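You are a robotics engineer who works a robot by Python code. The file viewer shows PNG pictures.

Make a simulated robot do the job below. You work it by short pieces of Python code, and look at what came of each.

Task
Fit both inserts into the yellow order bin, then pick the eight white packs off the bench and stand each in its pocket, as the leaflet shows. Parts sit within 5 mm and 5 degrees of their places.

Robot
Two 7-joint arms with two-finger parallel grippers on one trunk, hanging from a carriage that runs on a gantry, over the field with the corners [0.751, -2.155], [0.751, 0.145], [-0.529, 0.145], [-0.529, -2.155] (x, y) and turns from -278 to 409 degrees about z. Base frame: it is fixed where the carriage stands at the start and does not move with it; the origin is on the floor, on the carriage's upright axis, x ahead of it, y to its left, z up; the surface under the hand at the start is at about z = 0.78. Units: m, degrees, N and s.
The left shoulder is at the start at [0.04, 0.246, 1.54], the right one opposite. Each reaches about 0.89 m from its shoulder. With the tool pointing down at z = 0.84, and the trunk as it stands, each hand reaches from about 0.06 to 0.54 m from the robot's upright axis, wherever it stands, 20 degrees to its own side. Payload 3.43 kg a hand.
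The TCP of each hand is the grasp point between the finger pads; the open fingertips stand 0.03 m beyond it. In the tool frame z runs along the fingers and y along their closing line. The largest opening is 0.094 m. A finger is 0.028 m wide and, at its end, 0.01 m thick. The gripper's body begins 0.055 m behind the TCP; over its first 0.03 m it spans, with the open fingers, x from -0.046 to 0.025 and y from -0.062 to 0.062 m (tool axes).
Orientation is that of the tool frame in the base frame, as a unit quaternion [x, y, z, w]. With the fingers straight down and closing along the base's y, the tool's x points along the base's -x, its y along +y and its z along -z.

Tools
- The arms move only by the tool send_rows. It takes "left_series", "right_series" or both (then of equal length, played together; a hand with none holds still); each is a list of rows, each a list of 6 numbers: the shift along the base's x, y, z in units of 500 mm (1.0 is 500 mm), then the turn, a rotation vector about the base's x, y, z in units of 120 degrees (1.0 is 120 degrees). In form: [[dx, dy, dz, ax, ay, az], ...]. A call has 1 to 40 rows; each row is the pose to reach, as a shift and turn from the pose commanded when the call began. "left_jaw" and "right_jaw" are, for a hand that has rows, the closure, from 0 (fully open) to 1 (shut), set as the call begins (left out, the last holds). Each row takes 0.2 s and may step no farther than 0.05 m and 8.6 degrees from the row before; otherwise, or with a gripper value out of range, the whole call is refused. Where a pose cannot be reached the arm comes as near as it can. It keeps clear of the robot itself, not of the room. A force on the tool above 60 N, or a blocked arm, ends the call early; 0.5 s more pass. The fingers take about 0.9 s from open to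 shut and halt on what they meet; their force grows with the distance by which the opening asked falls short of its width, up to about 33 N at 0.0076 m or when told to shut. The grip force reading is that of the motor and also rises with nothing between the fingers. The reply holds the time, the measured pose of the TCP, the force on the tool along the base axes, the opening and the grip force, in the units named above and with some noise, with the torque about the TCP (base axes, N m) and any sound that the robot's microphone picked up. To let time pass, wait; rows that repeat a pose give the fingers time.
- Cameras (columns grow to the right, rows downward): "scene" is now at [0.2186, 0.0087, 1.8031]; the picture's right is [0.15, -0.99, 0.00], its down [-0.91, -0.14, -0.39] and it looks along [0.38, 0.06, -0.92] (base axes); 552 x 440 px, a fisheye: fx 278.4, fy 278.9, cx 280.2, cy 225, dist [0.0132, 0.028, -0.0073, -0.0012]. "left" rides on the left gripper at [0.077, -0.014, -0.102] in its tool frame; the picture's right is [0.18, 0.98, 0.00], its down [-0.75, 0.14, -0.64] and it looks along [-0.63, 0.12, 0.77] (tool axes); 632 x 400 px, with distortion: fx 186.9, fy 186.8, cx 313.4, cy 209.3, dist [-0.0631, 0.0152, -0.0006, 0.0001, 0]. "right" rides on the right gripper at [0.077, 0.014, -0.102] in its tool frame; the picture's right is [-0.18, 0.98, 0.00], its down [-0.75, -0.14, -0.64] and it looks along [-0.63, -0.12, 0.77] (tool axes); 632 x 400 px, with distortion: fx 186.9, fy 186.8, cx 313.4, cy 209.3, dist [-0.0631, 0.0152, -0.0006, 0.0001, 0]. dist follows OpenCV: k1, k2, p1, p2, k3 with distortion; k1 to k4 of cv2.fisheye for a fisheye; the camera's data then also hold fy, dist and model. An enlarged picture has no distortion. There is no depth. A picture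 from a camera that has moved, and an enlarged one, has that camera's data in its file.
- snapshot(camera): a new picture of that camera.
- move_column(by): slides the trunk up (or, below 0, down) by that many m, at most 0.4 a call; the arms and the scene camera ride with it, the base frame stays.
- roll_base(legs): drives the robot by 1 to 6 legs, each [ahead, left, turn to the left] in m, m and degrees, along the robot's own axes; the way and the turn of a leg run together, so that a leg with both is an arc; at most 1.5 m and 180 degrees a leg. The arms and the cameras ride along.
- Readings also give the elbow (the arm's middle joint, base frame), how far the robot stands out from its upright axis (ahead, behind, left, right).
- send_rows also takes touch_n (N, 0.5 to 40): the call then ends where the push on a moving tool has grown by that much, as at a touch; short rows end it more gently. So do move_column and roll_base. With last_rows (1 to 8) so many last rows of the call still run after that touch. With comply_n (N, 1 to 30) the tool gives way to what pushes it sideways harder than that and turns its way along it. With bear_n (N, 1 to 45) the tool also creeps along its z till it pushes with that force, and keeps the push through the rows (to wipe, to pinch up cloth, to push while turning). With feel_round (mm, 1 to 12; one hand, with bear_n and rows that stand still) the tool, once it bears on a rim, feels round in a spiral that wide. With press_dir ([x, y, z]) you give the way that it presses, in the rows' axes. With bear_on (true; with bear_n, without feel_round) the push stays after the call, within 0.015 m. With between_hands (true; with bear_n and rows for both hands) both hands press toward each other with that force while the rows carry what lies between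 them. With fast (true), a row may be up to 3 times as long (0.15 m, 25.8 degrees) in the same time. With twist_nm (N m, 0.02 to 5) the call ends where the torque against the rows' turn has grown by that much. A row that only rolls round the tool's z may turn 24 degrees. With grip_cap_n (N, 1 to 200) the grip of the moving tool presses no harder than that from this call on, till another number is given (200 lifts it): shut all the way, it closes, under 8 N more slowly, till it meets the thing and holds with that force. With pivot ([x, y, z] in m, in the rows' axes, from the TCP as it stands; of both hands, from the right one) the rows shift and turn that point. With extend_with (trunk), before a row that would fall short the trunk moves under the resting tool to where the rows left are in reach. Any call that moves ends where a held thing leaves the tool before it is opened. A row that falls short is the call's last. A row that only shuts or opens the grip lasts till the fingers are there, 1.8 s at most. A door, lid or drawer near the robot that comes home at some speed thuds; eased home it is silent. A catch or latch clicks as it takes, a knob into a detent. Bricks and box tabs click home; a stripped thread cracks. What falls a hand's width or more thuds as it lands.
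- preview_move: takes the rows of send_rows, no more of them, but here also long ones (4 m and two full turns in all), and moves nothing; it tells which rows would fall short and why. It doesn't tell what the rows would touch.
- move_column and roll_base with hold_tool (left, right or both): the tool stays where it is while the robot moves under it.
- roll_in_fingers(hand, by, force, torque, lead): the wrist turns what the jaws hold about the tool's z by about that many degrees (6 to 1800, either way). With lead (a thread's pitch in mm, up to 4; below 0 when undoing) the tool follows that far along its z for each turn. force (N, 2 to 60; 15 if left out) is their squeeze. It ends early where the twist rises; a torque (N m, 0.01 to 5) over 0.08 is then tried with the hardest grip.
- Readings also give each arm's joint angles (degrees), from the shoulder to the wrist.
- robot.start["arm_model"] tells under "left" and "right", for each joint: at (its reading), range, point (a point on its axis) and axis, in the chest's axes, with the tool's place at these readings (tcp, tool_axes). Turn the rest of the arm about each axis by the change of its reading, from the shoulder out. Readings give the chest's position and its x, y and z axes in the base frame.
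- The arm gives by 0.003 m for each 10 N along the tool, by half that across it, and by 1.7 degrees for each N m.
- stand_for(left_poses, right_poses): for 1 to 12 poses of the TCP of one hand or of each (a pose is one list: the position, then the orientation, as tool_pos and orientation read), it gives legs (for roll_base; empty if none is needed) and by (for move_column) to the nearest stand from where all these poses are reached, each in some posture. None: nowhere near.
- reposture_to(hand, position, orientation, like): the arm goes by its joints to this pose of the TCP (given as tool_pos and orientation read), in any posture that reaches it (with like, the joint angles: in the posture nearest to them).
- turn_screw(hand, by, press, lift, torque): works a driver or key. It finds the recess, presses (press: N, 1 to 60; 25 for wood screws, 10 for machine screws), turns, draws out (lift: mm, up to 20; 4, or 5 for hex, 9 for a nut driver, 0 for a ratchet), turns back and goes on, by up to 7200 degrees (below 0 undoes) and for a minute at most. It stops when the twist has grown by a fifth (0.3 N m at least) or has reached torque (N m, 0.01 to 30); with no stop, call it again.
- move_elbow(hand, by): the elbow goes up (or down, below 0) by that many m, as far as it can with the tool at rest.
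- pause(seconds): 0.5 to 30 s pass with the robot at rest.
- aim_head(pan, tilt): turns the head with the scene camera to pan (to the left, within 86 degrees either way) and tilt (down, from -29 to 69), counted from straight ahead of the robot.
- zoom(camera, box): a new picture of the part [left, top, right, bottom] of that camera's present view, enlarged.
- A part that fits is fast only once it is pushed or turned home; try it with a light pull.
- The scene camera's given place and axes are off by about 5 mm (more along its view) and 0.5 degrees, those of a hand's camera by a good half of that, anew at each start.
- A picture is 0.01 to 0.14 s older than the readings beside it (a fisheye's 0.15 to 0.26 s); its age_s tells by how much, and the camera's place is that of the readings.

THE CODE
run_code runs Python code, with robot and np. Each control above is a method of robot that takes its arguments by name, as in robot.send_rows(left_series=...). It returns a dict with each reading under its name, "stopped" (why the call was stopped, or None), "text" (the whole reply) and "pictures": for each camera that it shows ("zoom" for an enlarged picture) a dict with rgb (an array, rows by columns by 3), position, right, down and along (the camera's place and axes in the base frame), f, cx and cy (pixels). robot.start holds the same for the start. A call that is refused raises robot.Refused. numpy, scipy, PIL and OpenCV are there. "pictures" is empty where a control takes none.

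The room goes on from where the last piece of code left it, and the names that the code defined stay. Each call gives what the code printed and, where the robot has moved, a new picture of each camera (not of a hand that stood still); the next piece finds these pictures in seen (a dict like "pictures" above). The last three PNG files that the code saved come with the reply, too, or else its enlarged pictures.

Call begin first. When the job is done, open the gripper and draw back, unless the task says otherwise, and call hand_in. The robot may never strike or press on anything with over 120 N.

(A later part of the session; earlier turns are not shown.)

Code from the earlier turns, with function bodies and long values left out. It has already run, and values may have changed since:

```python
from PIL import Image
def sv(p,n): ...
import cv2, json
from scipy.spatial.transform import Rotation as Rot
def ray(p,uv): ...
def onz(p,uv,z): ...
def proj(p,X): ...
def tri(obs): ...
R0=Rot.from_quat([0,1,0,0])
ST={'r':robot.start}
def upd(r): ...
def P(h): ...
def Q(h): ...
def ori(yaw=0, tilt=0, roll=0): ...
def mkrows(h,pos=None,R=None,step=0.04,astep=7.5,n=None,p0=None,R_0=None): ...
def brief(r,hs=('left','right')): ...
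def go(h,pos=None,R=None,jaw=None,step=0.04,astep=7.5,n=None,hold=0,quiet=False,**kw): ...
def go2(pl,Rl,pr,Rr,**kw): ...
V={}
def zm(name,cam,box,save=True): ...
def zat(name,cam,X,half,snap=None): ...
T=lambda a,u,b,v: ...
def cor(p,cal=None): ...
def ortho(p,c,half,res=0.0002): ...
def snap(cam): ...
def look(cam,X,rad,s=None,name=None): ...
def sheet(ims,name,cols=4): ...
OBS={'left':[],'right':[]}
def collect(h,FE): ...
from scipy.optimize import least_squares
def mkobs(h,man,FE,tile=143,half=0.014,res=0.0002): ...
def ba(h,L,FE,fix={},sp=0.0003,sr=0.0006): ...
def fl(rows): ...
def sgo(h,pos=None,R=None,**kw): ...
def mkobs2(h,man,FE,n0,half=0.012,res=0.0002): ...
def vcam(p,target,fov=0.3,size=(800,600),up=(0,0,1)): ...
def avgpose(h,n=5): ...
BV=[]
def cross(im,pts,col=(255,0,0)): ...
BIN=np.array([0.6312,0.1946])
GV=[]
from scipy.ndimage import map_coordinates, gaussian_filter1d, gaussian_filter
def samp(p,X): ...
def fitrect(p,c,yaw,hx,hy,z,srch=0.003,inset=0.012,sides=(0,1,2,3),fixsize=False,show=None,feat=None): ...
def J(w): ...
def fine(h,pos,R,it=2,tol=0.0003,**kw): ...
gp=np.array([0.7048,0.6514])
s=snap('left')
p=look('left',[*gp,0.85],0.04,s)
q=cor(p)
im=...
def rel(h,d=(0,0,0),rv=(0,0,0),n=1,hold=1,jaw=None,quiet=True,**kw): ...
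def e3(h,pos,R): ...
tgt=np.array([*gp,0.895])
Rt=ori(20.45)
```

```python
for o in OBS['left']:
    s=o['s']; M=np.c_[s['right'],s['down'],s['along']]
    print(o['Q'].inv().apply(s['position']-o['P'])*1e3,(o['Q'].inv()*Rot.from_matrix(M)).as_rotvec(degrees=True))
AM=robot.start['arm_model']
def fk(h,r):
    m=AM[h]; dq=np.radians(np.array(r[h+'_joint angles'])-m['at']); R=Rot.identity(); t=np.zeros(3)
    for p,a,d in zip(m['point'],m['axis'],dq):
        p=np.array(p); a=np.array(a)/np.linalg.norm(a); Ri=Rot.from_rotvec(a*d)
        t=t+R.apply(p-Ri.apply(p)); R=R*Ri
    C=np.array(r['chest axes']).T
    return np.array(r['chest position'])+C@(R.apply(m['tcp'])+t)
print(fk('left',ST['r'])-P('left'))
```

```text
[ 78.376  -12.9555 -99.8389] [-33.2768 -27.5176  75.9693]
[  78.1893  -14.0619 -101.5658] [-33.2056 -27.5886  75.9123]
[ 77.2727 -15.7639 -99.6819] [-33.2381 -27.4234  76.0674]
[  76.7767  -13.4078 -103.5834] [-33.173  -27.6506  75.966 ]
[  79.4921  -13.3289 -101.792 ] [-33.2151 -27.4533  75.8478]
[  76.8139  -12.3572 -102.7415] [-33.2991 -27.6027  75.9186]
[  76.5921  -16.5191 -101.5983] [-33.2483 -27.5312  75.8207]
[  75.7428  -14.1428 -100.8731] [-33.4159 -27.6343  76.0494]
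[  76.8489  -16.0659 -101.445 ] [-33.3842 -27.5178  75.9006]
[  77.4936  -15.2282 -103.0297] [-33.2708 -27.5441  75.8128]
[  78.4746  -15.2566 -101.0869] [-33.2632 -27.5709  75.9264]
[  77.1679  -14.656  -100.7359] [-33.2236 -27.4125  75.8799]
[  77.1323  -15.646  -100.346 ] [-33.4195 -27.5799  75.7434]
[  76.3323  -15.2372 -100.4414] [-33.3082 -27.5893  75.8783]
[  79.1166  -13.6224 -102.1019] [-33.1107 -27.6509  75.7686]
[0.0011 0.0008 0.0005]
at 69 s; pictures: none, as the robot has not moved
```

```python
MOUNT={'left':(np.array([0.0772,-0.0143,-0.1016]),Rot.from_rotvec([-33.27,-27.55,75.90],degrees=True))}
Mm=MOUNT['left'][1].as_matrix(); Sy=np.diag([1,-1,1]); Mr=Sy@Mm@np.diag([-1,1,1])
MOUNT['right']=(np.array([0.0772,0.0143,-0.1016]),Rot.from_matrix(Mr)); print(Mr.T)
EST={}; LOG=[]
SM=0.00065; SA=0.10
def rP(h): return np.array(ST['r'][h+'_tool_pos'],float)
def rQ(h): return Rot.from_quat(ST['r'][h+'_orientation'])
def reinit(h): EST[h]=dict(p=rP(h),R=rQ(h),v=np.full(3,SM**2),va=SA**2)
def P(h): return EST[h]['p'].copy()
def Q(h): return EST[h]['R']
def kupd(h,p,R,sm=SM):
    e=EST[h]; K=e['v']/(e['v']+sm**2); e['p']=e['p']+K*(p-e['p']); e['v']=(1-K)*e['v']
    Ka=e['va']/(e['va']+SA**2); e['R']=Rot.from_rotvec(Ka*(R*e['R'].inv()).as_rotvec())*e['R']; e['va']*=(1-Ka)
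def camread(h,s):
    M=np.c_[s['right'],s['down'],s['along']]; R=Rot.from_matrix(M)*MOUNT[h][1].inv()
    return np.array(s['position'])-R.apply(MOUNT[h][0]),R
def track(h,rows,r):
    e=EST[h]; last=np.array(rows[-1]); d=last[:3]*0.5; rv=last[3:]*120
    path=np.linalg.norm(np.diff(np.vstack([np.zeros(3),np.array(rows)[:,:3]*0.5]),axis=0),axis=1).sum(); ang=np.linalg.norm(rv)
    if r['stopped']:
        u=d/max(np.linalg.norm(d),1e-9); s=(rP(h)-e['p'])@u; e['p']=e['p']+s*u; e['v']=e['v']+(SM*u)**2+0.0002**2; e['R']=rQ(h); e['va']=SA**2
        if np.linalg.norm(rP(h)-e['p'])>0.0025: reinit(h)
        return
    e['p']=e['p']+d; e['R']=Rot.from_rotvec(rv,degrees=True)*e['R']
    inn=rP(h)-e['p']; LOG.append((h,path,ang,inn,(rQ(h)*e['R'].inv()).as_rotvec(degrees=True)))
    if np.linalg.norm(inn)>0.004 or np.linalg.norm(LOG[-1][4])>1.0: print('  (pose differs from the command by',inn*1e3,LOG[-1][4],')'); reinit(h); return
    if path>0.0007 or ang>0.3:
        e['v']=e['v']+min(0.0001**2+(0.004*path)**2+(0.00001*ang)**2,0.0006**2); e['va']+=min(0.02**2+(0.5*path)**2+(0.005*ang)**2,0.2**2)
        kupd(h,rP(h),rQ(h))
        if h in r['pictures']: kupd(h,*camread(h,r['pictures'][h]),sm=0.0007)
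def send(h,rows,jaw=None,**kw):
    a={h+'_series':fl(rows)}
    if jaw is not None: a[h+'_jaw']=float(jaw)
    r=upd(robot.send_rows(**a,**kw)); track(h,rows,r); return r
def brief(r,hs=('left','right')):
    for h in hs:
        e=(Q(h)*R0.inv()).as_euler('ZYX',degrees=True)
        print(h,'est',P(h),'read',rP(h),'ypr',e.round(2),'F',r[h+'_wrist_force'],'M',r[h+'_moment'],'w',r[h+'_grip_width'],'gf',r[h+'_grip_force'])
    ex=[l for l in r['text'].split('\n') if not any(l.startswith(k) for k in ('time','left_','right_','trunk travel','robot x','stands out','chest ','head pan','at ','left joints','right joints'))]
    if r['stopped'] or ex: print('  >> t',r['time'],'stopped',r['stopped'],ex)
def go(h,pos=None,R=None,jaw=None,step=0.04,astep=7.5,n=None,hold=1,quiet=False,**kw):
    rows=mkrows(h,pos,R,step,astep,n); rows+=[rows[-1]]*hold
    r=send(h,rows,jaw,**kw)
    if not quiet: brief(r,(h,))
    return r
def rel(h,d=(0,0,0),rv=(0,0,0),**kw):
    return go(h,P(h)+np.array(d,float),Rot.from_rotvec(np.array(rv,float),degrees=True)*Q(h),**kw)
def settle(h,pos,R,k=2,dz=0.002):
    # small up/down steps renew the noisy reading; each corrects the estimate
    pos=np.array(pos,float)
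    for i in range(k):
        go(h,pos+[0,0,dz],R,quiet=True); go(h,pos,R,quiet=True)
    brief(ST['r'],(h,))
def stamp(p,cam):
    p['cam']=cam
    if cam in EST:
        p['raw']={k:p[k] for k in('position','right','down','along')}
        p['position']=P(cam)+Q(cam).apply(MOUNT[cam][0]); p['right'],p['down'],p['along']=(Q(cam)*MOUNT[cam][1]).as_matrix().T
        p['P']=P(cam); p['Q']=Q(cam)
    return p
def snap(cam): return stamp(robot.snapshot(camera=cam)['pictures'][cam],cam)
def look(cam,X,rad,s=None,name=None):
    s=s or snap(cam); H,W=s['rgb'].shape[:2]; X=np.array(X,float)
    pts=X+rad*np.array([[1,0,0],[-1,0,0],[0,1,0],[0,-1,0],[0,0,1],[0,0,-1],[.7,.7,0],[-.7,.7,0],[.7,-.7,0],[-.7,-.7,0]])
    u=proj(cor(s),pts); lo=u.min(0); hi=u.max(0); c=(lo+hi)/2
    if not(0<c[0]<W and 0<c[1]<H) or (X-s['position'])@s['along']<0: return None
    hh=np.maximum((hi-lo)/2,[20,20])
    b=[max(0,c[0]-hh[0]),max(0,c[1]-hh[1]),min(W,c[0]+hh[0]),min(H,c[1]+hh[1])]
    p=stamp(robot.zoom(camera=cam,box=[int(round(x)) for x in b])['pictures']['zoom'],cam)
    if name: V[name]=p; sv(p,name+'.png')
    return p
def base(legs=None,by=None):
    if legs is not None: r=upd(robot.roll_base(legs=legs))
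    if by is not None: r=upd(robot.move_column(by=by))
    for h in('left','right'): reinit(h)
    print('base',r['robot x, y, heading'],'chest z',r['chest position'][2],'stopped',r['stopped'],rP('left'),rP('right')); return r
reinit('left'); reinit('right')
settle('left',tgt,Rt,k=3)
print(np.array([l[3] for l in LOG])*1e3, ST['r']['pictures'].keys())
p=look('left',[*gp,0.83],0.10); fitrect(cor(p),gp,20.45,0.082,0.0655,0.818)
p=look('left',[*gp,0.845],0.02); Image.fromarray(cross(ortho(cor(p),[*gp,0.845],0.02,0.0001),[(200,200)])).save('b.png')
```

```text
[[-0.1849  0.9827  0.0006]
 [-0.7536 -0.1415 -0.642 ]
 [-0.6308 -0.1191  0.7667]]
left est [0.7051 0.6514 0.8949] read [0.7064 0.6514 0.8947] ypr [20.44  0.03  0.08] F [0.6, -0.5, -0.1] M [-0.01, -0.05, -0.01] w 0.0401 gf 0.1
[[ 0.9  0.1  0.8]
 [-0.9 -0.8  0.5]
 [ 0.4  0.4 -0.1]
 [ 0.9  0.   0.4]
 [ 0.2  0.3  0.2]
 [ 1.6  0.  -0.3]] dict_keys([])
rect c [0.7041 0.6506] yaw 20.41 size mm [163.3275 130.3715] n 99 inl 83
at 73 s; pictures: scene, b.png
```

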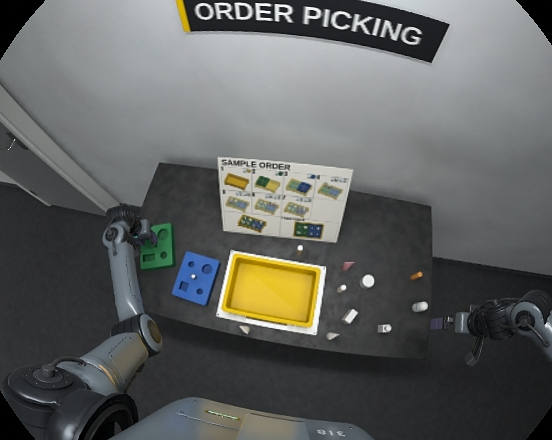

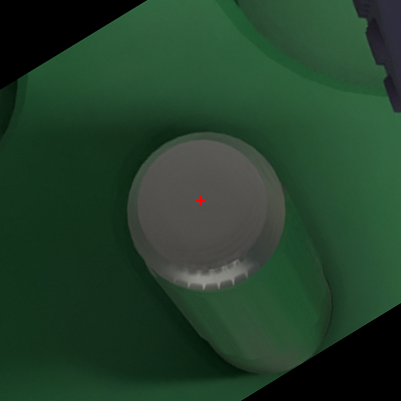

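```python
gp=np.array([0.7046,0.6512])
r=go('left',[*gp,0.851],Rt,touch_n=5)
r=rel('left',jaw=1.0,hold=5)
s=snap('left'); p=look('left',[*gp,0.83],0.10,s,'a'); fitrect(cor(p),gp,20.45,0.082,0.0655,0.8174,sides=(1,2,3),fixsize=True)
```

```text
left est [0.7041 0.6513 0.8512] read [0.7024 0.6517 0.8517] ypr [20.44  0.04  0.09] F [-0.1, -0.2, -0.3] M [-0.01, 0.0, 0.02] w 0.0401 gf 0.1
left est [0.7041 0.6513 0.8512] read [0.7026 0.6517 0.8518] ypr [20.44  0.04  0.09] F [-0.7, -0.8, -0.6] M [-0.1, -0.15, -0.03] w 0.0154 gf 33.3
rect c [0.7057 0.6518] yaw 20.45 size mm [164.     130.9942] n 75 inl 72
at 77 s; pictures: scene, left, a.png
```

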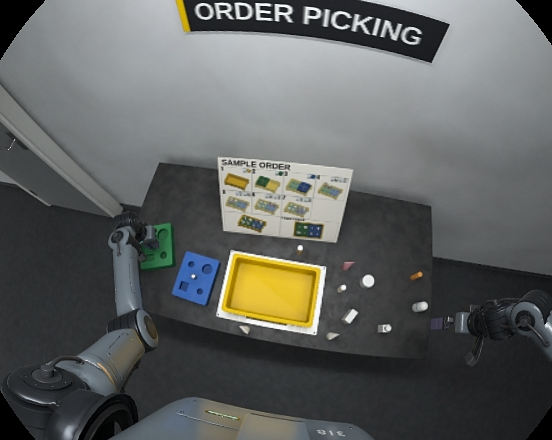

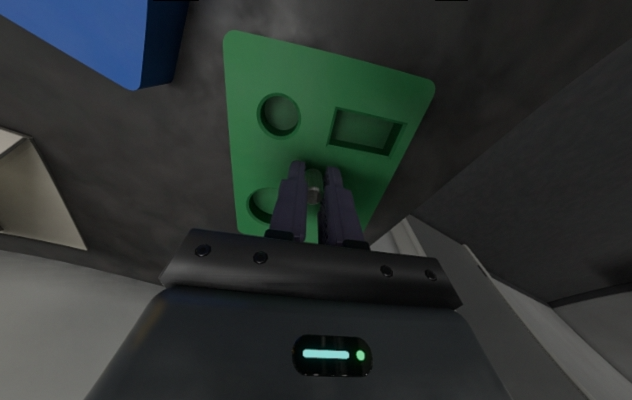

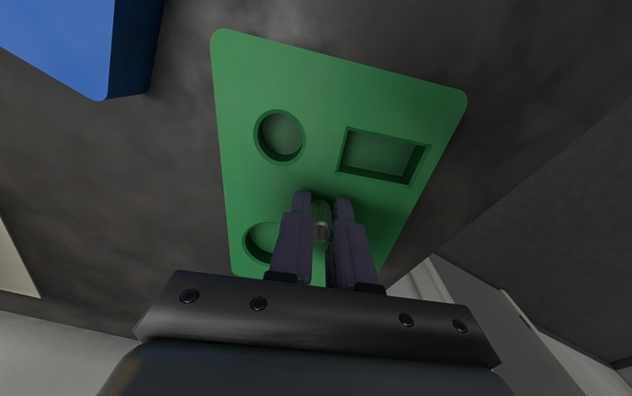

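```python
r=rel('left',(0,0,0.02),n=4,hold=3)
r=rel('left',(0,0,0.09),step=0.025,hold=3)
s=snap('left'); p=look('left',P('left')+[0,0,-0.03],0.10,s,'a'); c,y,_=fitrect(cor(p),P('left')[:2]+[0.0016,0.0005],20.45,0.082,0.0655,P('left')[2]-0.0338,sides=(1,2,3),fixsize=False)
print((c-P('left')[:2])*1e3)
```

```text
left est [0.7042 0.6514 0.8711] read [0.7047 0.6516 0.8709] ypr [20.43  0.07  0.13] F [0.1, 0.1, 0.9] M [-0.02, 0.03, -0.04] w 0.0152 gf 33.0
left est [0.7044 0.6507 0.9611] read [0.7047 0.6495 0.9612] ypr [20.42  0.11  0.17] F [-0.1, -0.4, -3.5] M [0.02, 0.04, 0.01] w 0.0152 gf 33.4
rect c [0.7059 0.6518] yaw 20.47 size mm [163.9999 133.0244] n 73 inl 33
[1.4841 1.0519]
at 80 s; pictures: scene, left, a.png
```

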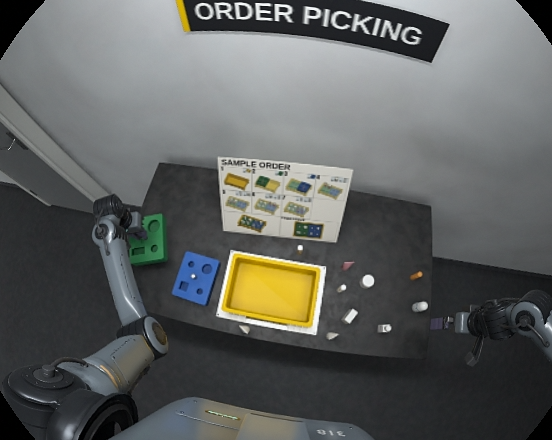

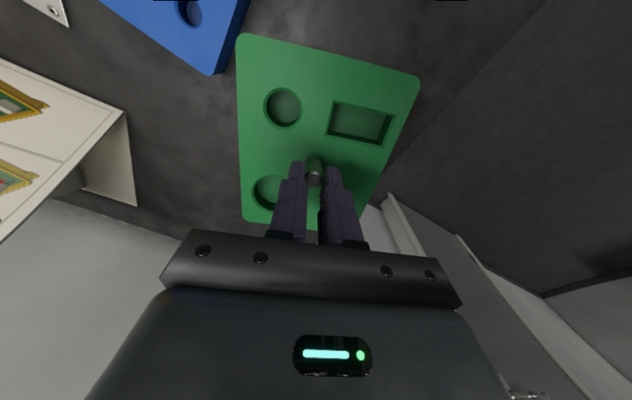

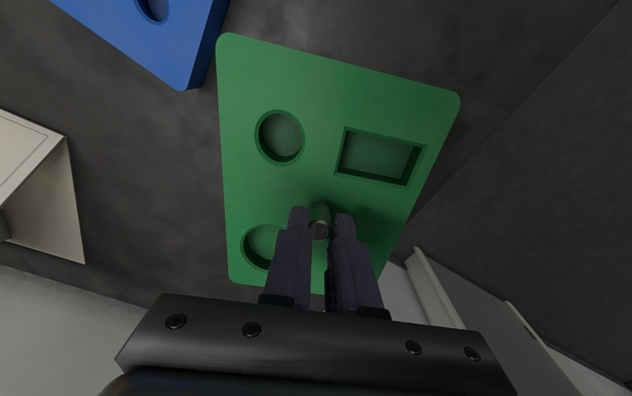

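```python
print(ST['r']['text'])
p=look('left',P('left')+[0,0,-0.03],0.025,None,'b')
pa=V['a']
for dz in (0.045,0.05,0.055): 
    fitrect(cor(pa),P('left')[:2]+[0.0016,0.0005],20.45,0.082,0.0655,P('left')[2]-dz,sides=(0,1,2,3),srch=0.005)
Image.fromarray(cross(ortho(cor(pa),[*P('left')[:2],P('left')[2]-0.052],0.11,0.0004),[(275,275)])).save('c.png')
```

```text
time: 79.6
left_tool_pos: [0.7047, 0.6495, 0.9612]
left_orientation: [-0.177, 0.984, 0.002, -0.002]
left_wrist_force: [-0.1, -0.4, -3.5]
left_mean force: [-0.02, 0.04, -2.57]
left_moment: [0.02, 0.04, 0.01]
left_grip_width: 0.0152
left_grip_force: 33.4
left_joint angles: [8.5, 6.2, 38.4, 82.8, -12.7, -93.3, -5.9]
left_elbow: [0.4149, 0.4372, 1.1626]
right_tool_pos: [0.5717, -0.3143, 1.0699]
right_orientation: [0.0, 1.0, -0.001, 0.002]
right_wrist_force: [0.5, 0.0, -0.1]
right_mean force: [0.1, -0.07, -0.01]
right_moment: [0.0, -0.01, -0.02]
right_grip_width: 0.0942
right_grip_force: 0.1
right_joint angles: [61.2, 91.2, -93.9, 121.8, -61.1, -16.2, 116.7]
right_elbow: [0.3609, -0.4491, 1.4757]
left joints allow a turn about the tool's z of: [230.0, -260.0]
trunk travel left (down, up): [-0.642, 0.139]
robot x, y, heading: [0.3017, 0.132, -0.0]
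stands out: [0.457, 0.094, 0.568, 0.654]
chest position: [0.3018, 0.1348, 1.4889]
chest axes: [[1.0, 0.0032, -0.0001], [-0.0032, 1.0, -0.0001], [0.0001, 0.0001, 1.0]]
head pan, tilt: [9.9, 68.7]
rect c [0.7056 0.6503] yaw 20.28 size mm [163.2407 123.3862] n 95 inl 68
rect c [0.7049 0.6502] yaw 20.26 size mm [162.1369 127.1974] n 100 inl 70
rect c [0.7063 0.6513] yaw 20.31 size mm [165.8902 131.3278] n 100 inl 76
at 80 s; pictures: b.png, c.png
```

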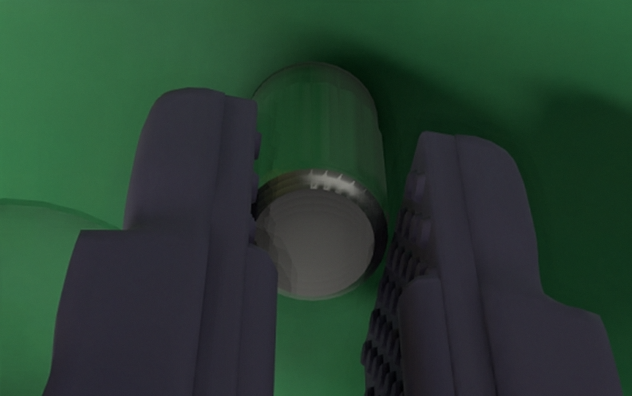

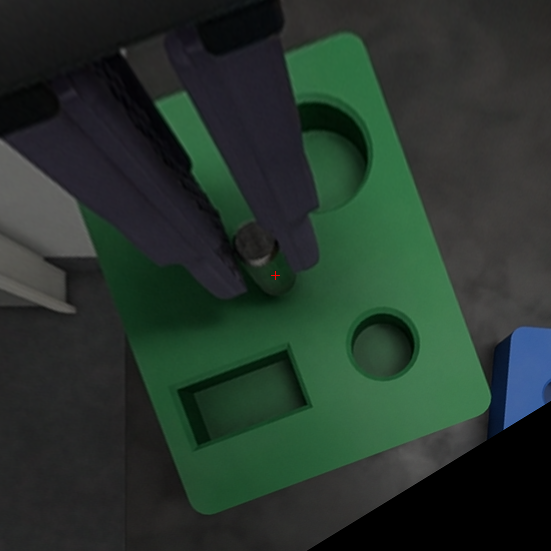

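```python
def F(h): 
    r=ST['r']; return np.array(r.get(h+'_mean force',r[h+'_wrist_force']))
r=rel('left',(0,0,-0.08),step=0.016,hold=1); print(F('left'))
r=rel('left',(0,0,-0.012),n=4,hold=2,touch_n=3); print(F('left'))
s=snap('left'); p=look('left',P('left')+[0,0,-0.03],0.10,s,'a')
fitrect(cor(p),gp,20.45,0.082,0.0655,0.8174,srch=0.004)
```

```text
left est [0.7044 0.6507 0.9385] read [0.7049 0.6527 0.9385] ypr [20.39  0.19  0.27] F [0.0, 0.1, -0.1] M [-0.04, 0.0, 0.0] w 0.0002 gf 23.0
  >> t 80.6 stopped stopped in row 3 (left hand): the held thing left the tool; the commanded pose is now the measured one ['heard: thud', 'stopped in row 3 (left hand): the held thing left the tool; the commanded pose is now the measured one']
[ 0.   0.1 -0.1]
left est [0.7048 0.6512 0.927 ] read [0.7057 0.6522 0.9273] ypr [20.39  0.19  0.27] F [-0.5, 0.4, 0.3] M [-0.01, 0.0, 0.03] w 0.0002 gf 23.2
[-0.16  0.15 -0.08]
rect c [0.7029 0.6489] yaw 19.12 size mm [167.0046 131.8125] n 93 inl 64
at 82 s; pictures: scene, left, a.png
```

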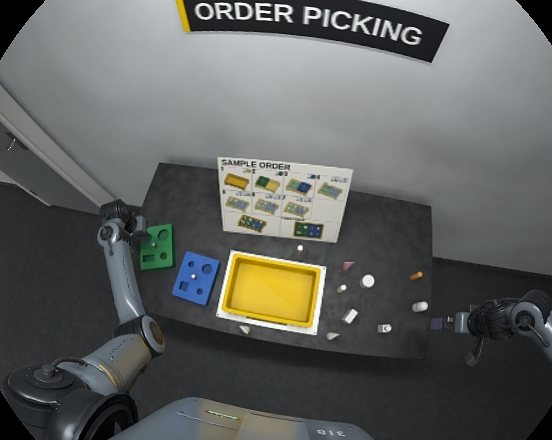

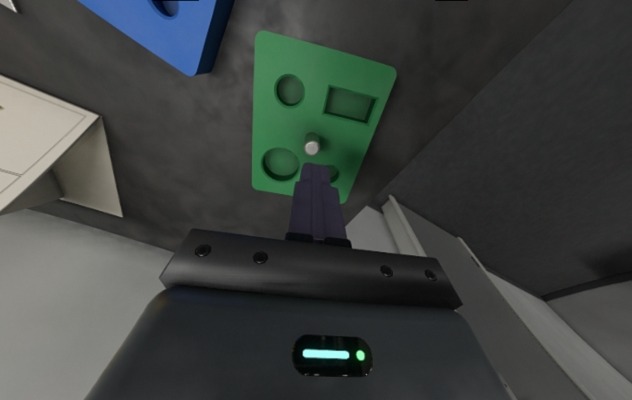

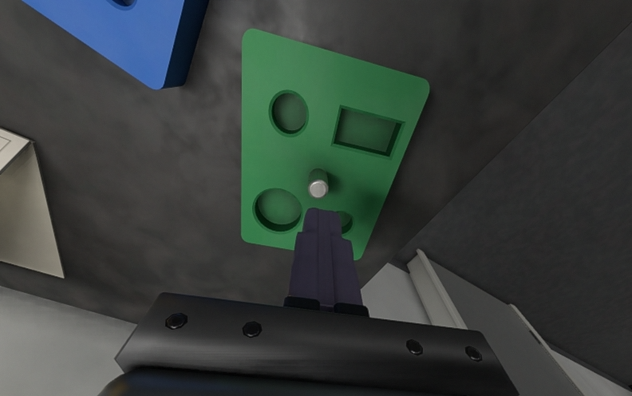

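```python
r=rel('left',(0,0,0.02),jaw=J(0.04),hold=4)
s=snap('left'); p=look('left',[*gp,0.82],0.10,s)
c,y,_=fitrect(cor(p),[0.7029,0.6489],19.1,0.082,0.0655,0.8174,srch=0.004)
Image.fromarray(cross(ortho(cor(p),[*c,0.8174],0.11,0.0004),[(275,275)])).save('a.png')
p=look('left',P('left')+[0,0,-0.012],0.035,s,'b')
ss=snap('scene'); look('scene',P('left')+[0,0,-0.03],0.09,ss,'c')
```

```text
left est [0.7052 0.6518 0.9469] read [0.7063 0.6534 0.9467] ypr [20.39  0.19  0.27] F [-0.3, -0.3, 1.2] M [-0.01, 0.0, 0.01] w 0.0402 gf 0.0
rect c [0.7024 0.6487] yaw 19.23 size mm [164.3457 131.4028] n 98 inl 83
at 83 s; pictures: scene, left, a.png, b.png, c.png
```

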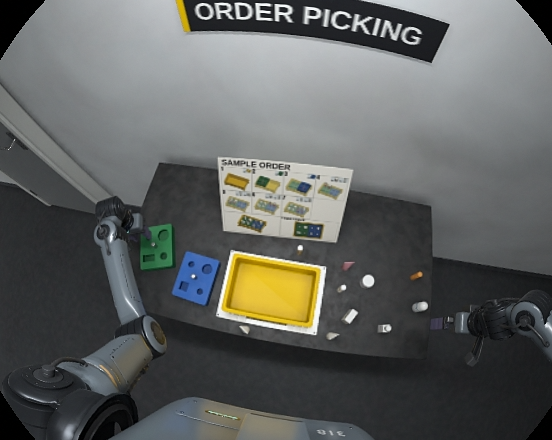

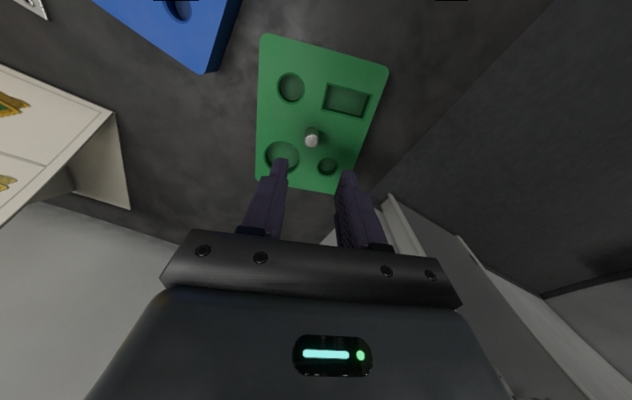

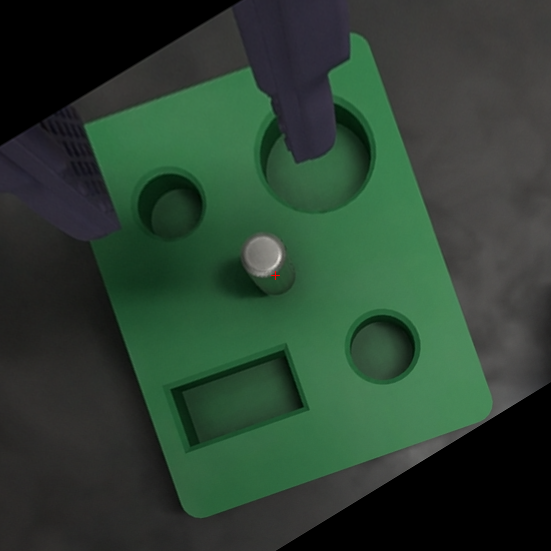

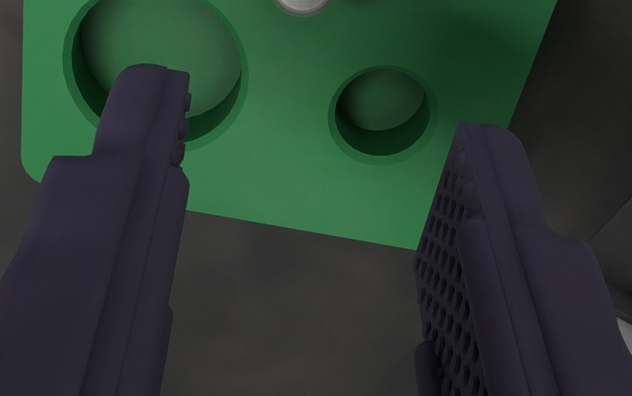

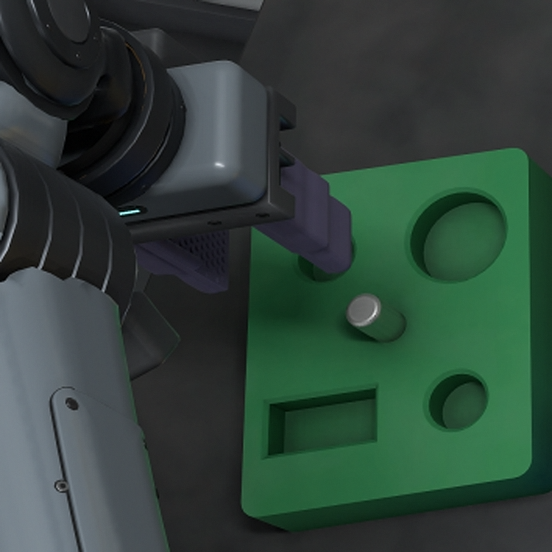

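```python
import io, contextlib
def quietly(f,*a,**k):
    with contextlib.redirect_stdout(io.StringIO()): return f(*a,**k)
def insz(h,c,yaw,z,sides=(1,2,3),p=None):
    p=p or look(h,[*c[:2],z],0.10); q=cor(p)
    for srch in (0.006,0.003,0.002):
        c,yaw,hs=quietly(fitrect,q,c,yaw,0.08205,0.06555,z,srch=srch,sides=sides)
        k=0.06555/hs[1]; o=q['position']; z=o[2]+(z-o[2])*k; c=o[:2]+(c-o[:2])*k
        c,yaw,hs=quietly(fitrect,q,c,yaw,0.08205,0.06555,z,srch=srch,sides=sides,fixsize=True)
    return np.r_[c,z],yaw
gp=np.array([0.7024,0.6487]); Rt=ori(19.23)
go('left',[*gp,0.885],Rt); settle('left',[*gp,0.885],Rt,k=2)
c,y=insz('left',gp,19.23,0.8174); print(c,y); gp=c[:2]
r=go('left',[*gp,0.8495],Rt,touch_n=4)
c,y=insz('left',gp,19.23,0.8174); print((c-P('left'))*1e3,y)
r=rel('left',jaw=1.0,hold=7); print(F('left'))
c,y=insz('left',gp,19.23,0.8174); print((c-P('left'))*1e3,y)
for i in range(3):
    r=rel('left',(0,0,0.0015),n=1,hold=3,quiet=True)
    c,y=insz('left',c,y,c[2]); print(r['time'],P('left')[2],F('left'),r['left_moment'],r['left_grip_width'],r['left_grip_force'],'rel',(c-P('left'))*1e3,y)
for i in range(3):
    r=upd(robot.pause(seconds=1))
    c,y=insz('left',c,y,c[2]); print(r['time'],P('left')[2],F('left'),r['left_moment'],r['left_grip_width'],r['left_grip_force'],'rel',(c-P('left'))*1e3,y)
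```

```text
left est [0.7019 0.6486 0.8847] read [0.7009 0.6485 0.8842] ypr [19.3  -0.09  0.06] F [0.2, -0.1, -0.2] M [0.0, -0.01, -0.01] w 0.0402 gf 0.1
left est [0.7025 0.6489 0.8847] read [0.703  0.6498 0.8832] ypr [19.21  0.05 -0.02] F [0.4, -0.7, -0.2] M [-0.02, -0.01, -0.02] w 0.0402 gf 0.0
[0.702  0.6496 0.8185] 19.360631870501646
left est [0.7015 0.6494 0.8491] read [0.6998 0.6484 0.8477] ypr [19.2   0.05 -0.02] F [-0.5, 0.1, 0.0] M [-0.03, 0.0, 0.01] w 0.0402 gf 0.0
[  1.6852   0.8169 -30.5606] 19.38726439663722
left est [0.7015 0.6494 0.8491] read [0.6998 0.6484 0.8477] ypr [19.2   0.05 -0.02] F [-0.8, 0.6, 0.8] M [-0.22, 0.11, 0.02] w 0.0153 gf 32.3
[ 0.1  -0.02  0.23]
[  1.8043   0.5336 -30.5559] 19.427339323675135
91.6 0.8502942444866095 [-0.22 -0.07 -2.46] [0.0, 0.0, 0.03] 0.0153 33.0 rel [  1.8183   0.5232 -30.5282] 19.401772459410633
92.5 0.8515705942842972 [ 0.24  0.16 -2.85] [-0.01, -0.01, -0.03] 0.0153 32.6 rel [  1.8011   0.5012 -30.6025] 19.40105997960046
93.4 0.8528454478879927 [-0.16  0.26 -2.8 ] [-0.03, -0.01, 0.03] 0.0153 33.5 rel [  1.7765   0.507  -30.6074] 19.39141577764249
94.4 0.8528454478879927 [-0.11 -0.05 -3.12] [-0.02, 0.01, 0.03] 0.0153 32.7 rel [  1.7682   0.5361 -30.5516] 19.395301468399204
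95.4 0.8528454478879927 [-0.03  0.13 -2.84] [-0.01, -0.03, 0.01] 0.0153 33.1 rel [  1.7636   0.5292 -30.5401] 19.369716572598396
96.4 0.8528454478879927 [ 0.05  0.08 -3.01] [-0.01, -0.02, -0.01] 0.0153 33.2 rel [  1.765    0.5256 -30.5732] 19.3658007023351
at 96 s; pictures: scene, left, 283_zoom.png, 286_zoom.png, 289_zoom.png
```

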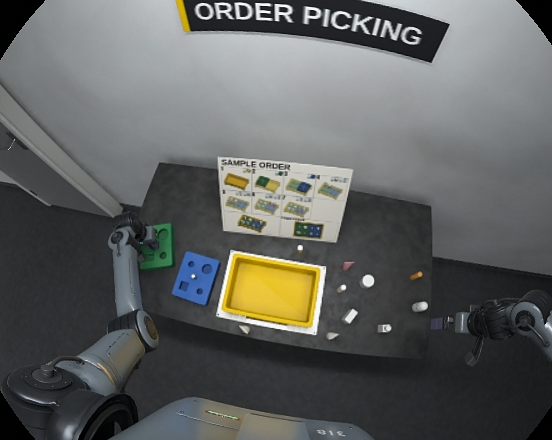

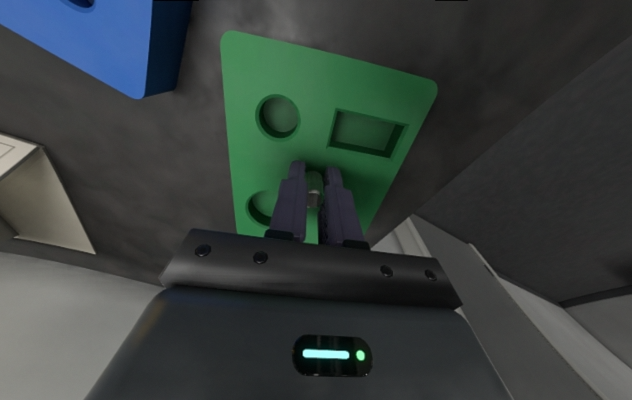

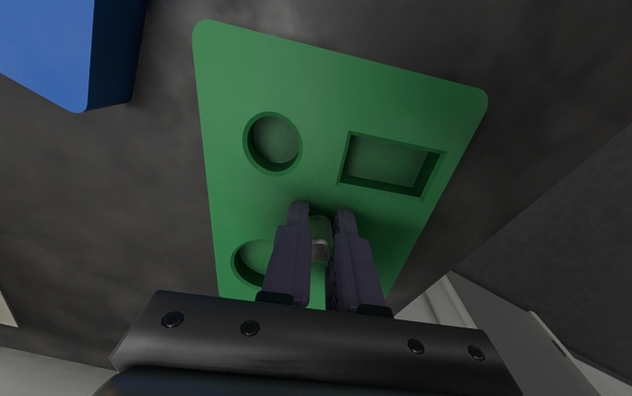

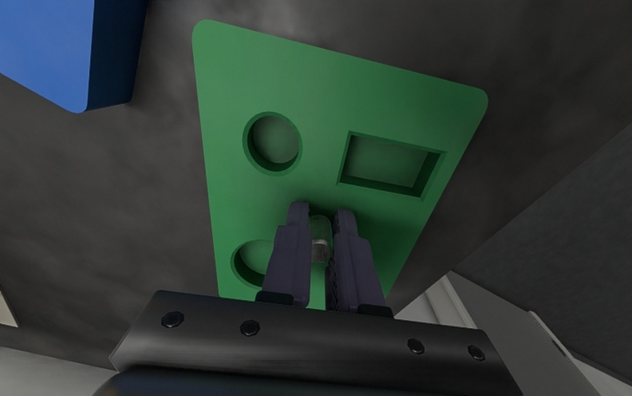

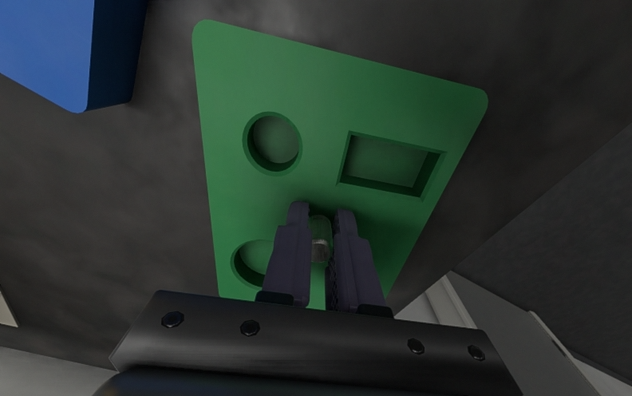

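```python
def hangcheck(h,ref,yaw):
    c,y=insz(h,P(h)+Rot.from_euler('z',yaw,degrees=True).apply(ref),yaw,P(h)[2]+ref[2])
    yh=(Q(h)*R0.inv()).as_euler('ZYX',degrees=True)[0]
    d=Rot.from_euler('z',yh,degrees=True).inv().apply(c-P(h)); r=ST['r']
    print('t',r['time'],'P',P(h),'F',F(h),'w',r[h+'_grip_width'],r[h+'_grip_force'],'rel mm',(d*1e3).round(2),'dyaw %.2f'%(y-yh), r['stopped'] or '')
    return d,y-yh
ref,dy=hangcheck('left',np.array([0.0018,0,-0.0306]),19.4)
for d,n in [((0,0,0.005),1),((0,0,0.010),2),((0,0,-0.010),2),((-0.02,0.0,0.0),2),((0.02,0,0),2),((0,0,0.015),3)]:
    r=rel('left',d,n=n,hold=2,quiet=True); d_,dy=hangcheck('left',ref,19.4)
    if abs(d_[2]-ref[2])>0.001 or r['stopped']: print('SLIP'); break
sheet([look('left',P('left')+[0,0,-0.02],0.03)['rgb']],'a.png')
```

```text
t 96.4 P [0.7011 0.6495 0.8528] F [ 0.05  0.08 -3.01] w 0.0153 33.2 rel mm [  1.84  -0.08 -30.56] dyaw 0.22 
t 97.2 P [0.701  0.6498 0.858 ] F [ 0.22  0.23 -3.04] w 0.0153 33.0 rel mm [  1.84  -0.07 -30.55] dyaw 0.21 
t 98.1 P [0.701  0.6497 0.8682] F [ 0.21 -0.36 -2.72] w 0.0153 33.0 rel mm [  1.82  -0.08 -30.55] dyaw 0.22 
t 99.2 P [0.7011 0.6496 0.8585] F [ 0.16  0.09 -3.21] w 0.0153 32.5 rel mm [  1.8   -0.11 -30.57] dyaw 0.20 
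t 100.2 P [0.6812 0.6497 0.8585] F [-0.49  0.01 -3.23] w 0.0153 33.0 rel mm [  1.81  -0.12 -30.57] dyaw 0.22 
t 101.0 P [0.7012 0.6496 0.8586] F [ 0.65  0.07 -2.83] w 0.0153 33.1 rel mm [  1.8   -0.14 -30.55] dyaw 0.19 
t 102.1 P [0.7013 0.6495 0.8737] F [ 0.07 -0.17 -2.74] w 0.0153 32.9 rel mm [  1.78  -0.09 -30.51] dyaw 0.23
at 102 s; pictures: scene, left, a.png
```

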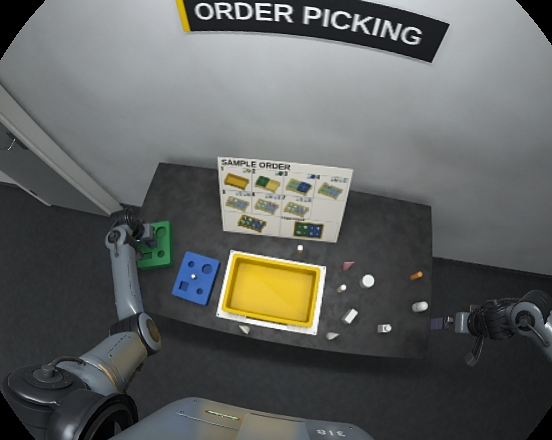

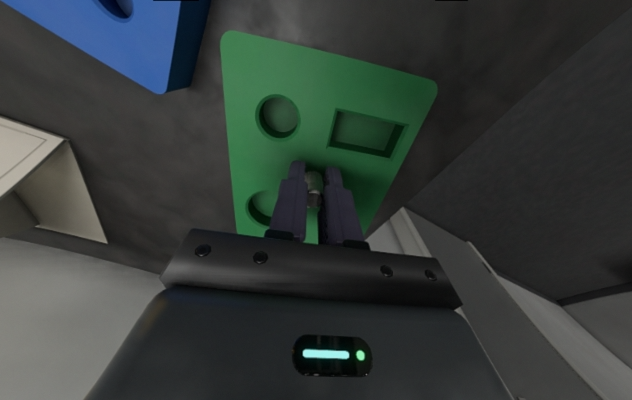

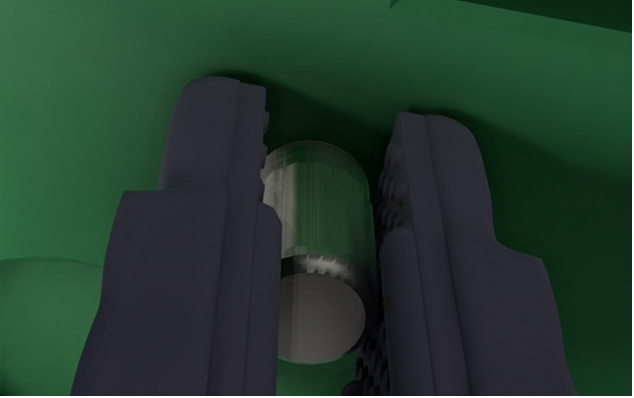

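```python
def yawof(h): return (Q(h)*R0.inv()).as_euler('ZYX',degrees=True)[0]
def carry(h,way,ref,step=0.012):
    for pos,yw in way:
        r=sgo(h,pos,ori(yw),step=step,astep=3,hold=2,quiet=True); d_,dy=hangcheck(h,ref,yawof(h)+0.2)
        if abs(d_[2]-ref[2])>0.001: print('SLIP'); return None
    return d_,dy
ref=np.array([0.0018,-0.0001,-0.0306])
res=carry('left',[([0.70,0.6495,0.90],19.2),([0.70,0.6495,0.937],19.2),([0.66,0.58,0.937],12),([0.63,0.45,0.937],0),([0.6292,0.2605,0.937],-0.2)],ref)
print([ (l[3]*1e3).round(1) for l in LOG[-25:]])
s=snap('left'); sv(s,'a.png')
```

```text
t 103.2 P [0.6998 0.6494 0.9   ] F [-0.13 -0.11 -2.31] w 0.0153 33.3 rel mm [  1.94  -0.04 -30.65] dyaw 0.21 
t 104.5 P [0.6999 0.6494 0.9366] F [-0.34  0.12 -2.63] w 0.0153 32.2 rel mm [  1.95  -0.08 -30.67] dyaw 0.20 
t 106.6 P [0.6603 0.5805 0.9372] F [-0.32 -0.46 -2.9 ] w 0.0153 33.5 rel mm [  1.97  -0.13 -30.66] dyaw 0.19 
t 109.5 P [0.6297 0.4497 0.9373] F [-0.21 -0.28 -2.94] w 0.0153 33.4 rel mm [  1.97  -0.17 -30.67] dyaw 0.25 
t 113.3 P [0.6304 0.2609 0.9374] F [-0.75 -0.18 -2.92] w 0.0153 32.6 rel mm [  2.05  -0.07 -30.68] dyaw 0.22 
[array([ 0.6,  0.3, -0.3]), array([ 0.5, -1.9,  0.1]), array([1.3, 1.5, 0.8]), array([ 1.5,  2.2, -0.3]), array([-1.5, -0.2, -0.8]), array([-0.1,  1. , -0.3]), array([ 0.1, -0.1, -0.5]), array([0.5, 2.4, 0.1]), array([ 0.6,  1.1, -1.8]), array([-2.2, -1.2, -1.8]), array([-1.7, -1. , -1.4]), array([-1.7,  0. , -1.8]), array([-0.2, -0.6, -1.3]), array([-0.3,  1.5, -1.4]), array([-0.6,  1.6,  1.3]), array([-0. , -0.3,  1. ]), array([ 0.7, -0.6,  2.1]), array([ 0.7,  0.4, -0.3]), array([-0.5, -0.4,  0.8]), array([ 0.6, -0.9,  0.5]), array([-1. , -0.6,  0.1]), array([-0.5, -0.4, -1.9]), array([1. , 1.4, 0.7]), array([-0.6, -0.5,  0.5]), array([2. ,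 0.7, 0.7])]
at 113 s; pictures: scene, left, a.png
```

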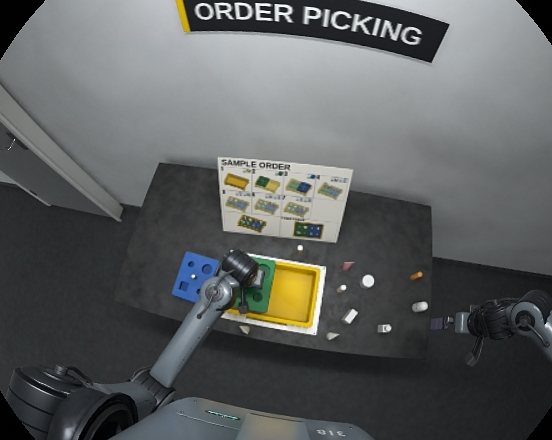

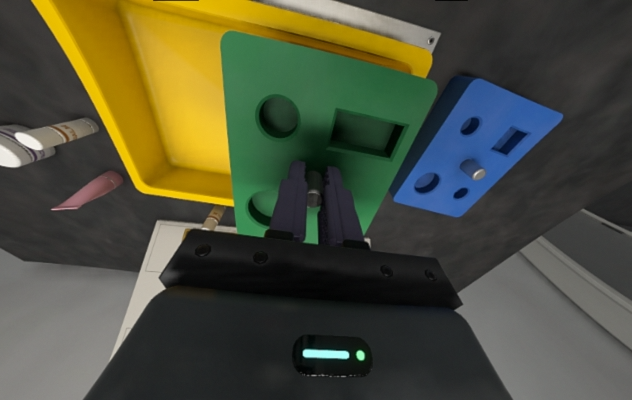

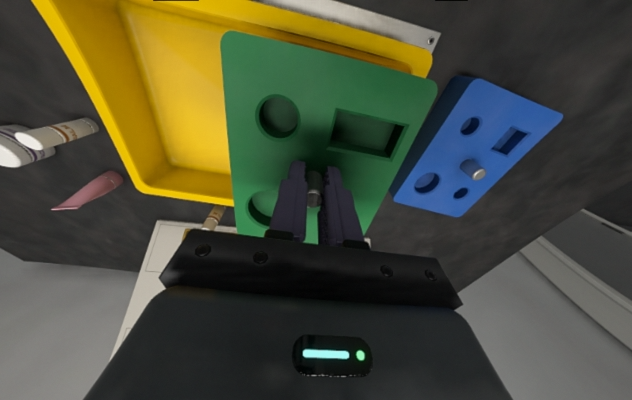

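```python
SM=0.001
r=go('left',[0.629,0.2605,0.921],ori(-0.2),step=0.005,hold=2)
def binfit(h,sides=(0,1,2,3)):
    s=snap(h); p=stamp(robot.zoom(camera=h,box=[20,0,480,230])['pictures']['zoom'],h)
    return p,fitrect(cor(p),BIN,0,0.1,0.15,0.844,inset=0.015,fixsize=True,sides=sides,feat=lambda v:(v[:,0]+v[:,1])/2-v[:,2])
BIN=np.array([0.631,0.1944])
p,(c,y,_)=binfit('left',(0,2,3))
d,dy=hangcheck('left',ref,0)
ci=P('left')+Rot.from_euler('z',yawof('left'),degrees=True).apply(d)
print('insert - bin',(ci[:2]-c)*1e3,'yaw',yawof('left')+dy-y)
im=ortho(cor(p),[*BIN,0.844],(0.125,0.175),0.0004)
def o2p(X,c,half,res):
    hx,hy=(half,half) if np.isscalar(half) else half
    X=np.array(X,float).reshape(-1,np.array(X).shape[-1]); return np.c_[(c[1]+hy-X[:,1])/res,(c[0]+hx-X[:,0])/res]
u=o2p([c+[.1,.15],c+[-.1,-.15]],BIN,(0.125,0.175),0.0004).round().astype(int)
cv2.rectangle(im,tuple(map(int,u[0])),tuple(map(int,u[1])),(255,0,0),1); Image.fromarray(im).save('a.png')
```

```text
left est [0.6286 0.2606 0.9199] read [0.628  0.2607 0.9181] ypr [-0.3   0.14  0.13] F [1.0, 0.6, -2.7] M [0.02, 0.02, -0.03] w 0.0153 gf 32.8
rect c [0.6322 0.1941] yaw 0.20 size mm [200.002 300.   ] n 57 inl 36
t 114.5 P [0.6286 0.2606 0.9199] F [ 0.24 -0.07 -3.26] w 0.0153 32.8 rel mm [  1.85   0.12 -30.66] dyaw 0.22 
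insert - bin [-1.7521 66.5378] yaw -0.28140557347653145
at 115 s; pictures: scene, left, a.png
```

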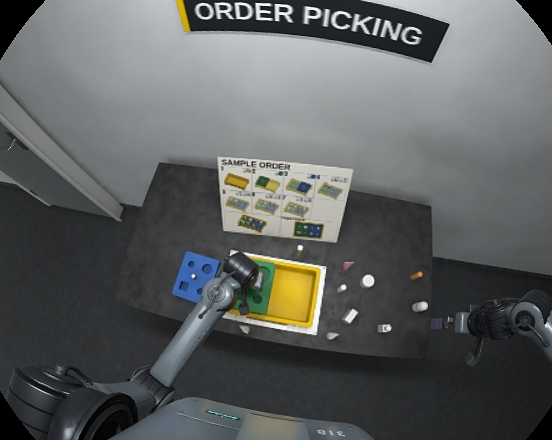

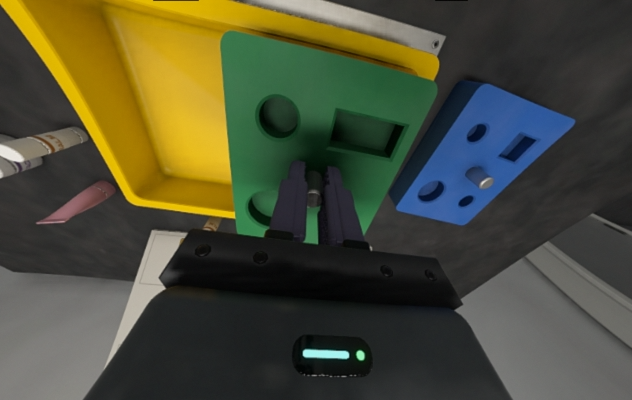

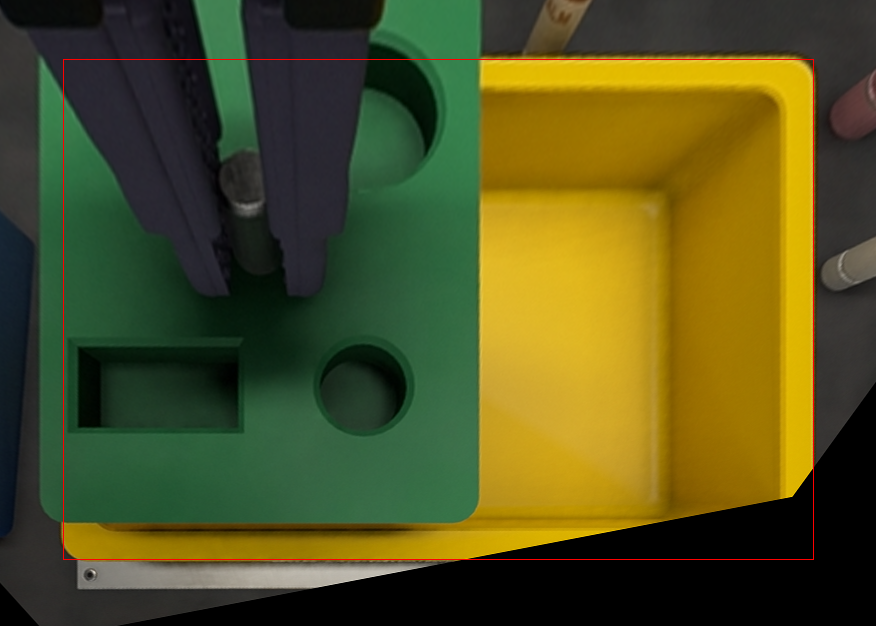

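```python
r=rel('left',(0.0017,-0.0002,0),(0,0,0.2),hold=1)
r=rel('left',(0,0,-0.03),step=0.005,hold=2,touch_n=4); print(F('left'))
d,dy=hangcheck('left',ref,0)
if not r['stopped']:
    r=rel('left',(0,0,-0.025),step=0.005,hold=2,touch_n=4); d,dy=hangcheck('left',ref,0)
if not r['stopped']:
    r=rel('left',(0,0,-0.016),step=0.001,hold=2,touch_n=4); d,dy=hangcheck('left',ref,0)
r=upd(robot.pause(seconds=0.5)); print(F('left'),r['left_moment'])
sv(snap('left'),'a.png')
```

```text
left est [0.6302 0.2601 0.9198] read [0.6299 0.2594 0.9196] ypr [-0.21  0.2   0.2 ] F [0.3, -0.4, -3.4] M [0.03, -0.01, 0.01] w 0.0153 gf 32.7
left est [0.6302 0.2602 0.8898] read [0.6303 0.2606 0.8898] ypr [-0.28  0.24  0.24] F [-0.6, -0.9, -3.9] M [-0.01, 0.0, 0.0] w 0.0153 gf 33.1
[-0.27 -0.07 -2.97]
t 117.2 P [0.6302 0.2602 0.8898] F [-0.27 -0.07 -2.97] w 0.0153 33.1 rel mm [ -3.33   0.15 -30.84] dyaw 0.26 
left est [0.6303 0.2602 0.8645] read [0.6305 0.26   0.8635] ypr [-0.32  0.26  0.26] F [0.4, 0.6, -3.1] M [0.0, 0.01, 0.03] w 0.0153 gf 33.3
t 118.9 P [0.6303 0.2602 0.8645] F [ 0.11 -0.5  -3.08] w 0.0153 33.3 rel mm [  1.75   0.29 -30.56] dyaw 0.24 
left est [0.6303 0.2602 0.8551] read [0.6303 0.2597 0.8551] ypr [-0.46  0.34  0.23] F [-0.7, 1.1, -2.8] M [-0.01, -0.01, 0.02] w 0.0153 gf 33.0
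  >> t 121.9 stopped stopped in row 12 (left hand): the force on the tool changed by as much as was asked; the commanded pose now lies on the row's line, as far along as the tool got ["stopped in row 12 (left hand): the force on the tool changed by as much as was asked; the commanded pose now lies on the row's line, as far along as the tool got"]
t 121.9 P [0.6303 0.2602 0.8551] F [-0.7  1.1 -2.8] w 0.0153 33.0 rel mm [  1.7    0.23 -30.58] dyaw 0.22 stopped in row 12 (left hand): the force on the tool changed by as much as was asked; the commanded pose now lies on the row's line, as far along as the tool got
[-0.31 -0.17 -2.26] [0.0, 0.01, -0.01]
at 122 s; pictures: scene, left, a.png
```

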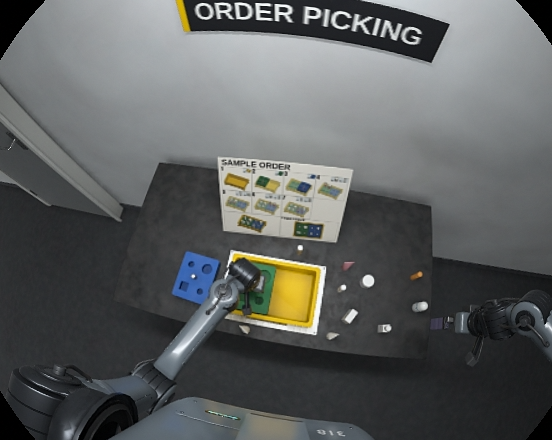

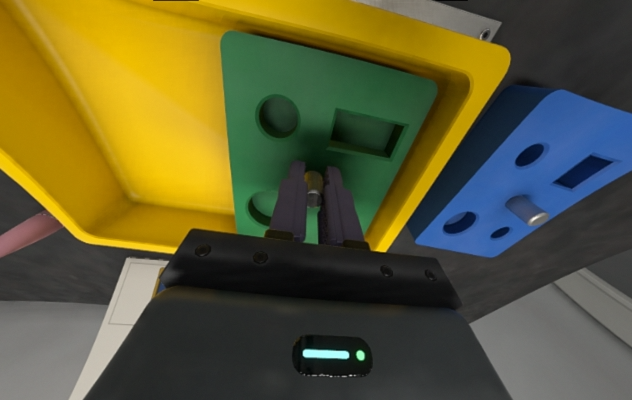

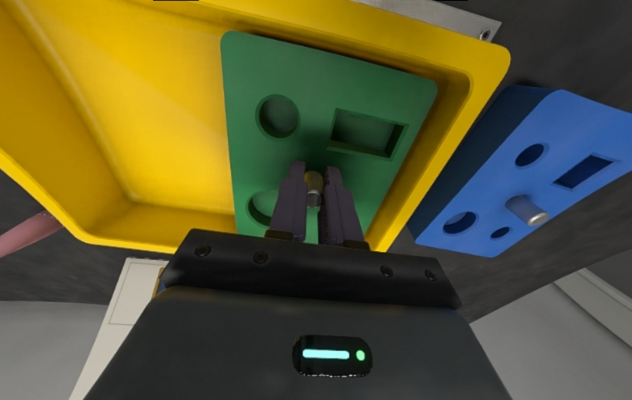

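```python
r=rel('left',(0,0,-0.0008),hold=3); print(F('left'))
r=rel('left',jaw=J(0.04),hold=4); print(F('left'))
r=rel('left',(0,0,0.05),step=0.02)
r=sgo('left',[0.655,0.255,0.99],ori(0),hold=2)
s=snap('left'); p=look('left',[0.631,0.26,0.825],0.11,s)
cg,yg=insz('left',[0.631,0.2605],0,0.8245,sides=(0,1,2,3),p=p); print(cg,yg)
pp,(c,y,_)=binfit('left'); print('green - bin',(cg[:2]-c)*1e3)
Image.fromarray(ortho(cor(p),[0.631,0.24,0.8245],(0.115,0.125),0.0003)).save('a.png')
```

```text
left est [0.6303 0.26   0.8547] read [0.6304 0.2596 0.8549] ypr [-0.4   0.34  0.11] F [1.1, -0.1, -0.5] M [0.14, -0.03, -0.05] w 0.0153 gf 33.4
[ 0.09  0.44 -0.7 ]
left est [0.6303 0.26   0.8547] read [0.6293 0.2599 0.8542] ypr [-0.4   0.34  0.11] F [0.3, 0.2, 0.2] M [0.02, 0.0, 0.04] w 0.0401 gf 0.1
[-0.24  0.2   0.66]
left est [0.6303 0.26   0.9054] read [0.6301 0.26   0.9062] ypr [-0.38  0.34  0.07] F [0.2, 0.2, -0.6] M [-0.04, -0.01, 0.03] w 0.0401 gf 0.0
left est [0.6555 0.2549 0.9903] read [0.6564 0.2547 0.9907] ypr [ 0.09 -0.04 -0.  ] F [-0.1, -0.2, 1.1] M [0.0, 0.01, -0.01] w 0.0401 gf 0.0
[0.6312 0.2605 0.8256] -0.1974689959242365
rect c [0.6307 0.1948] yaw -0.06 size mm [199.9988 300.0039] n 75 inl 62
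green - bin [ 0.4586 65.6666]
at 127 s; pictures: scene, left, a.png
```

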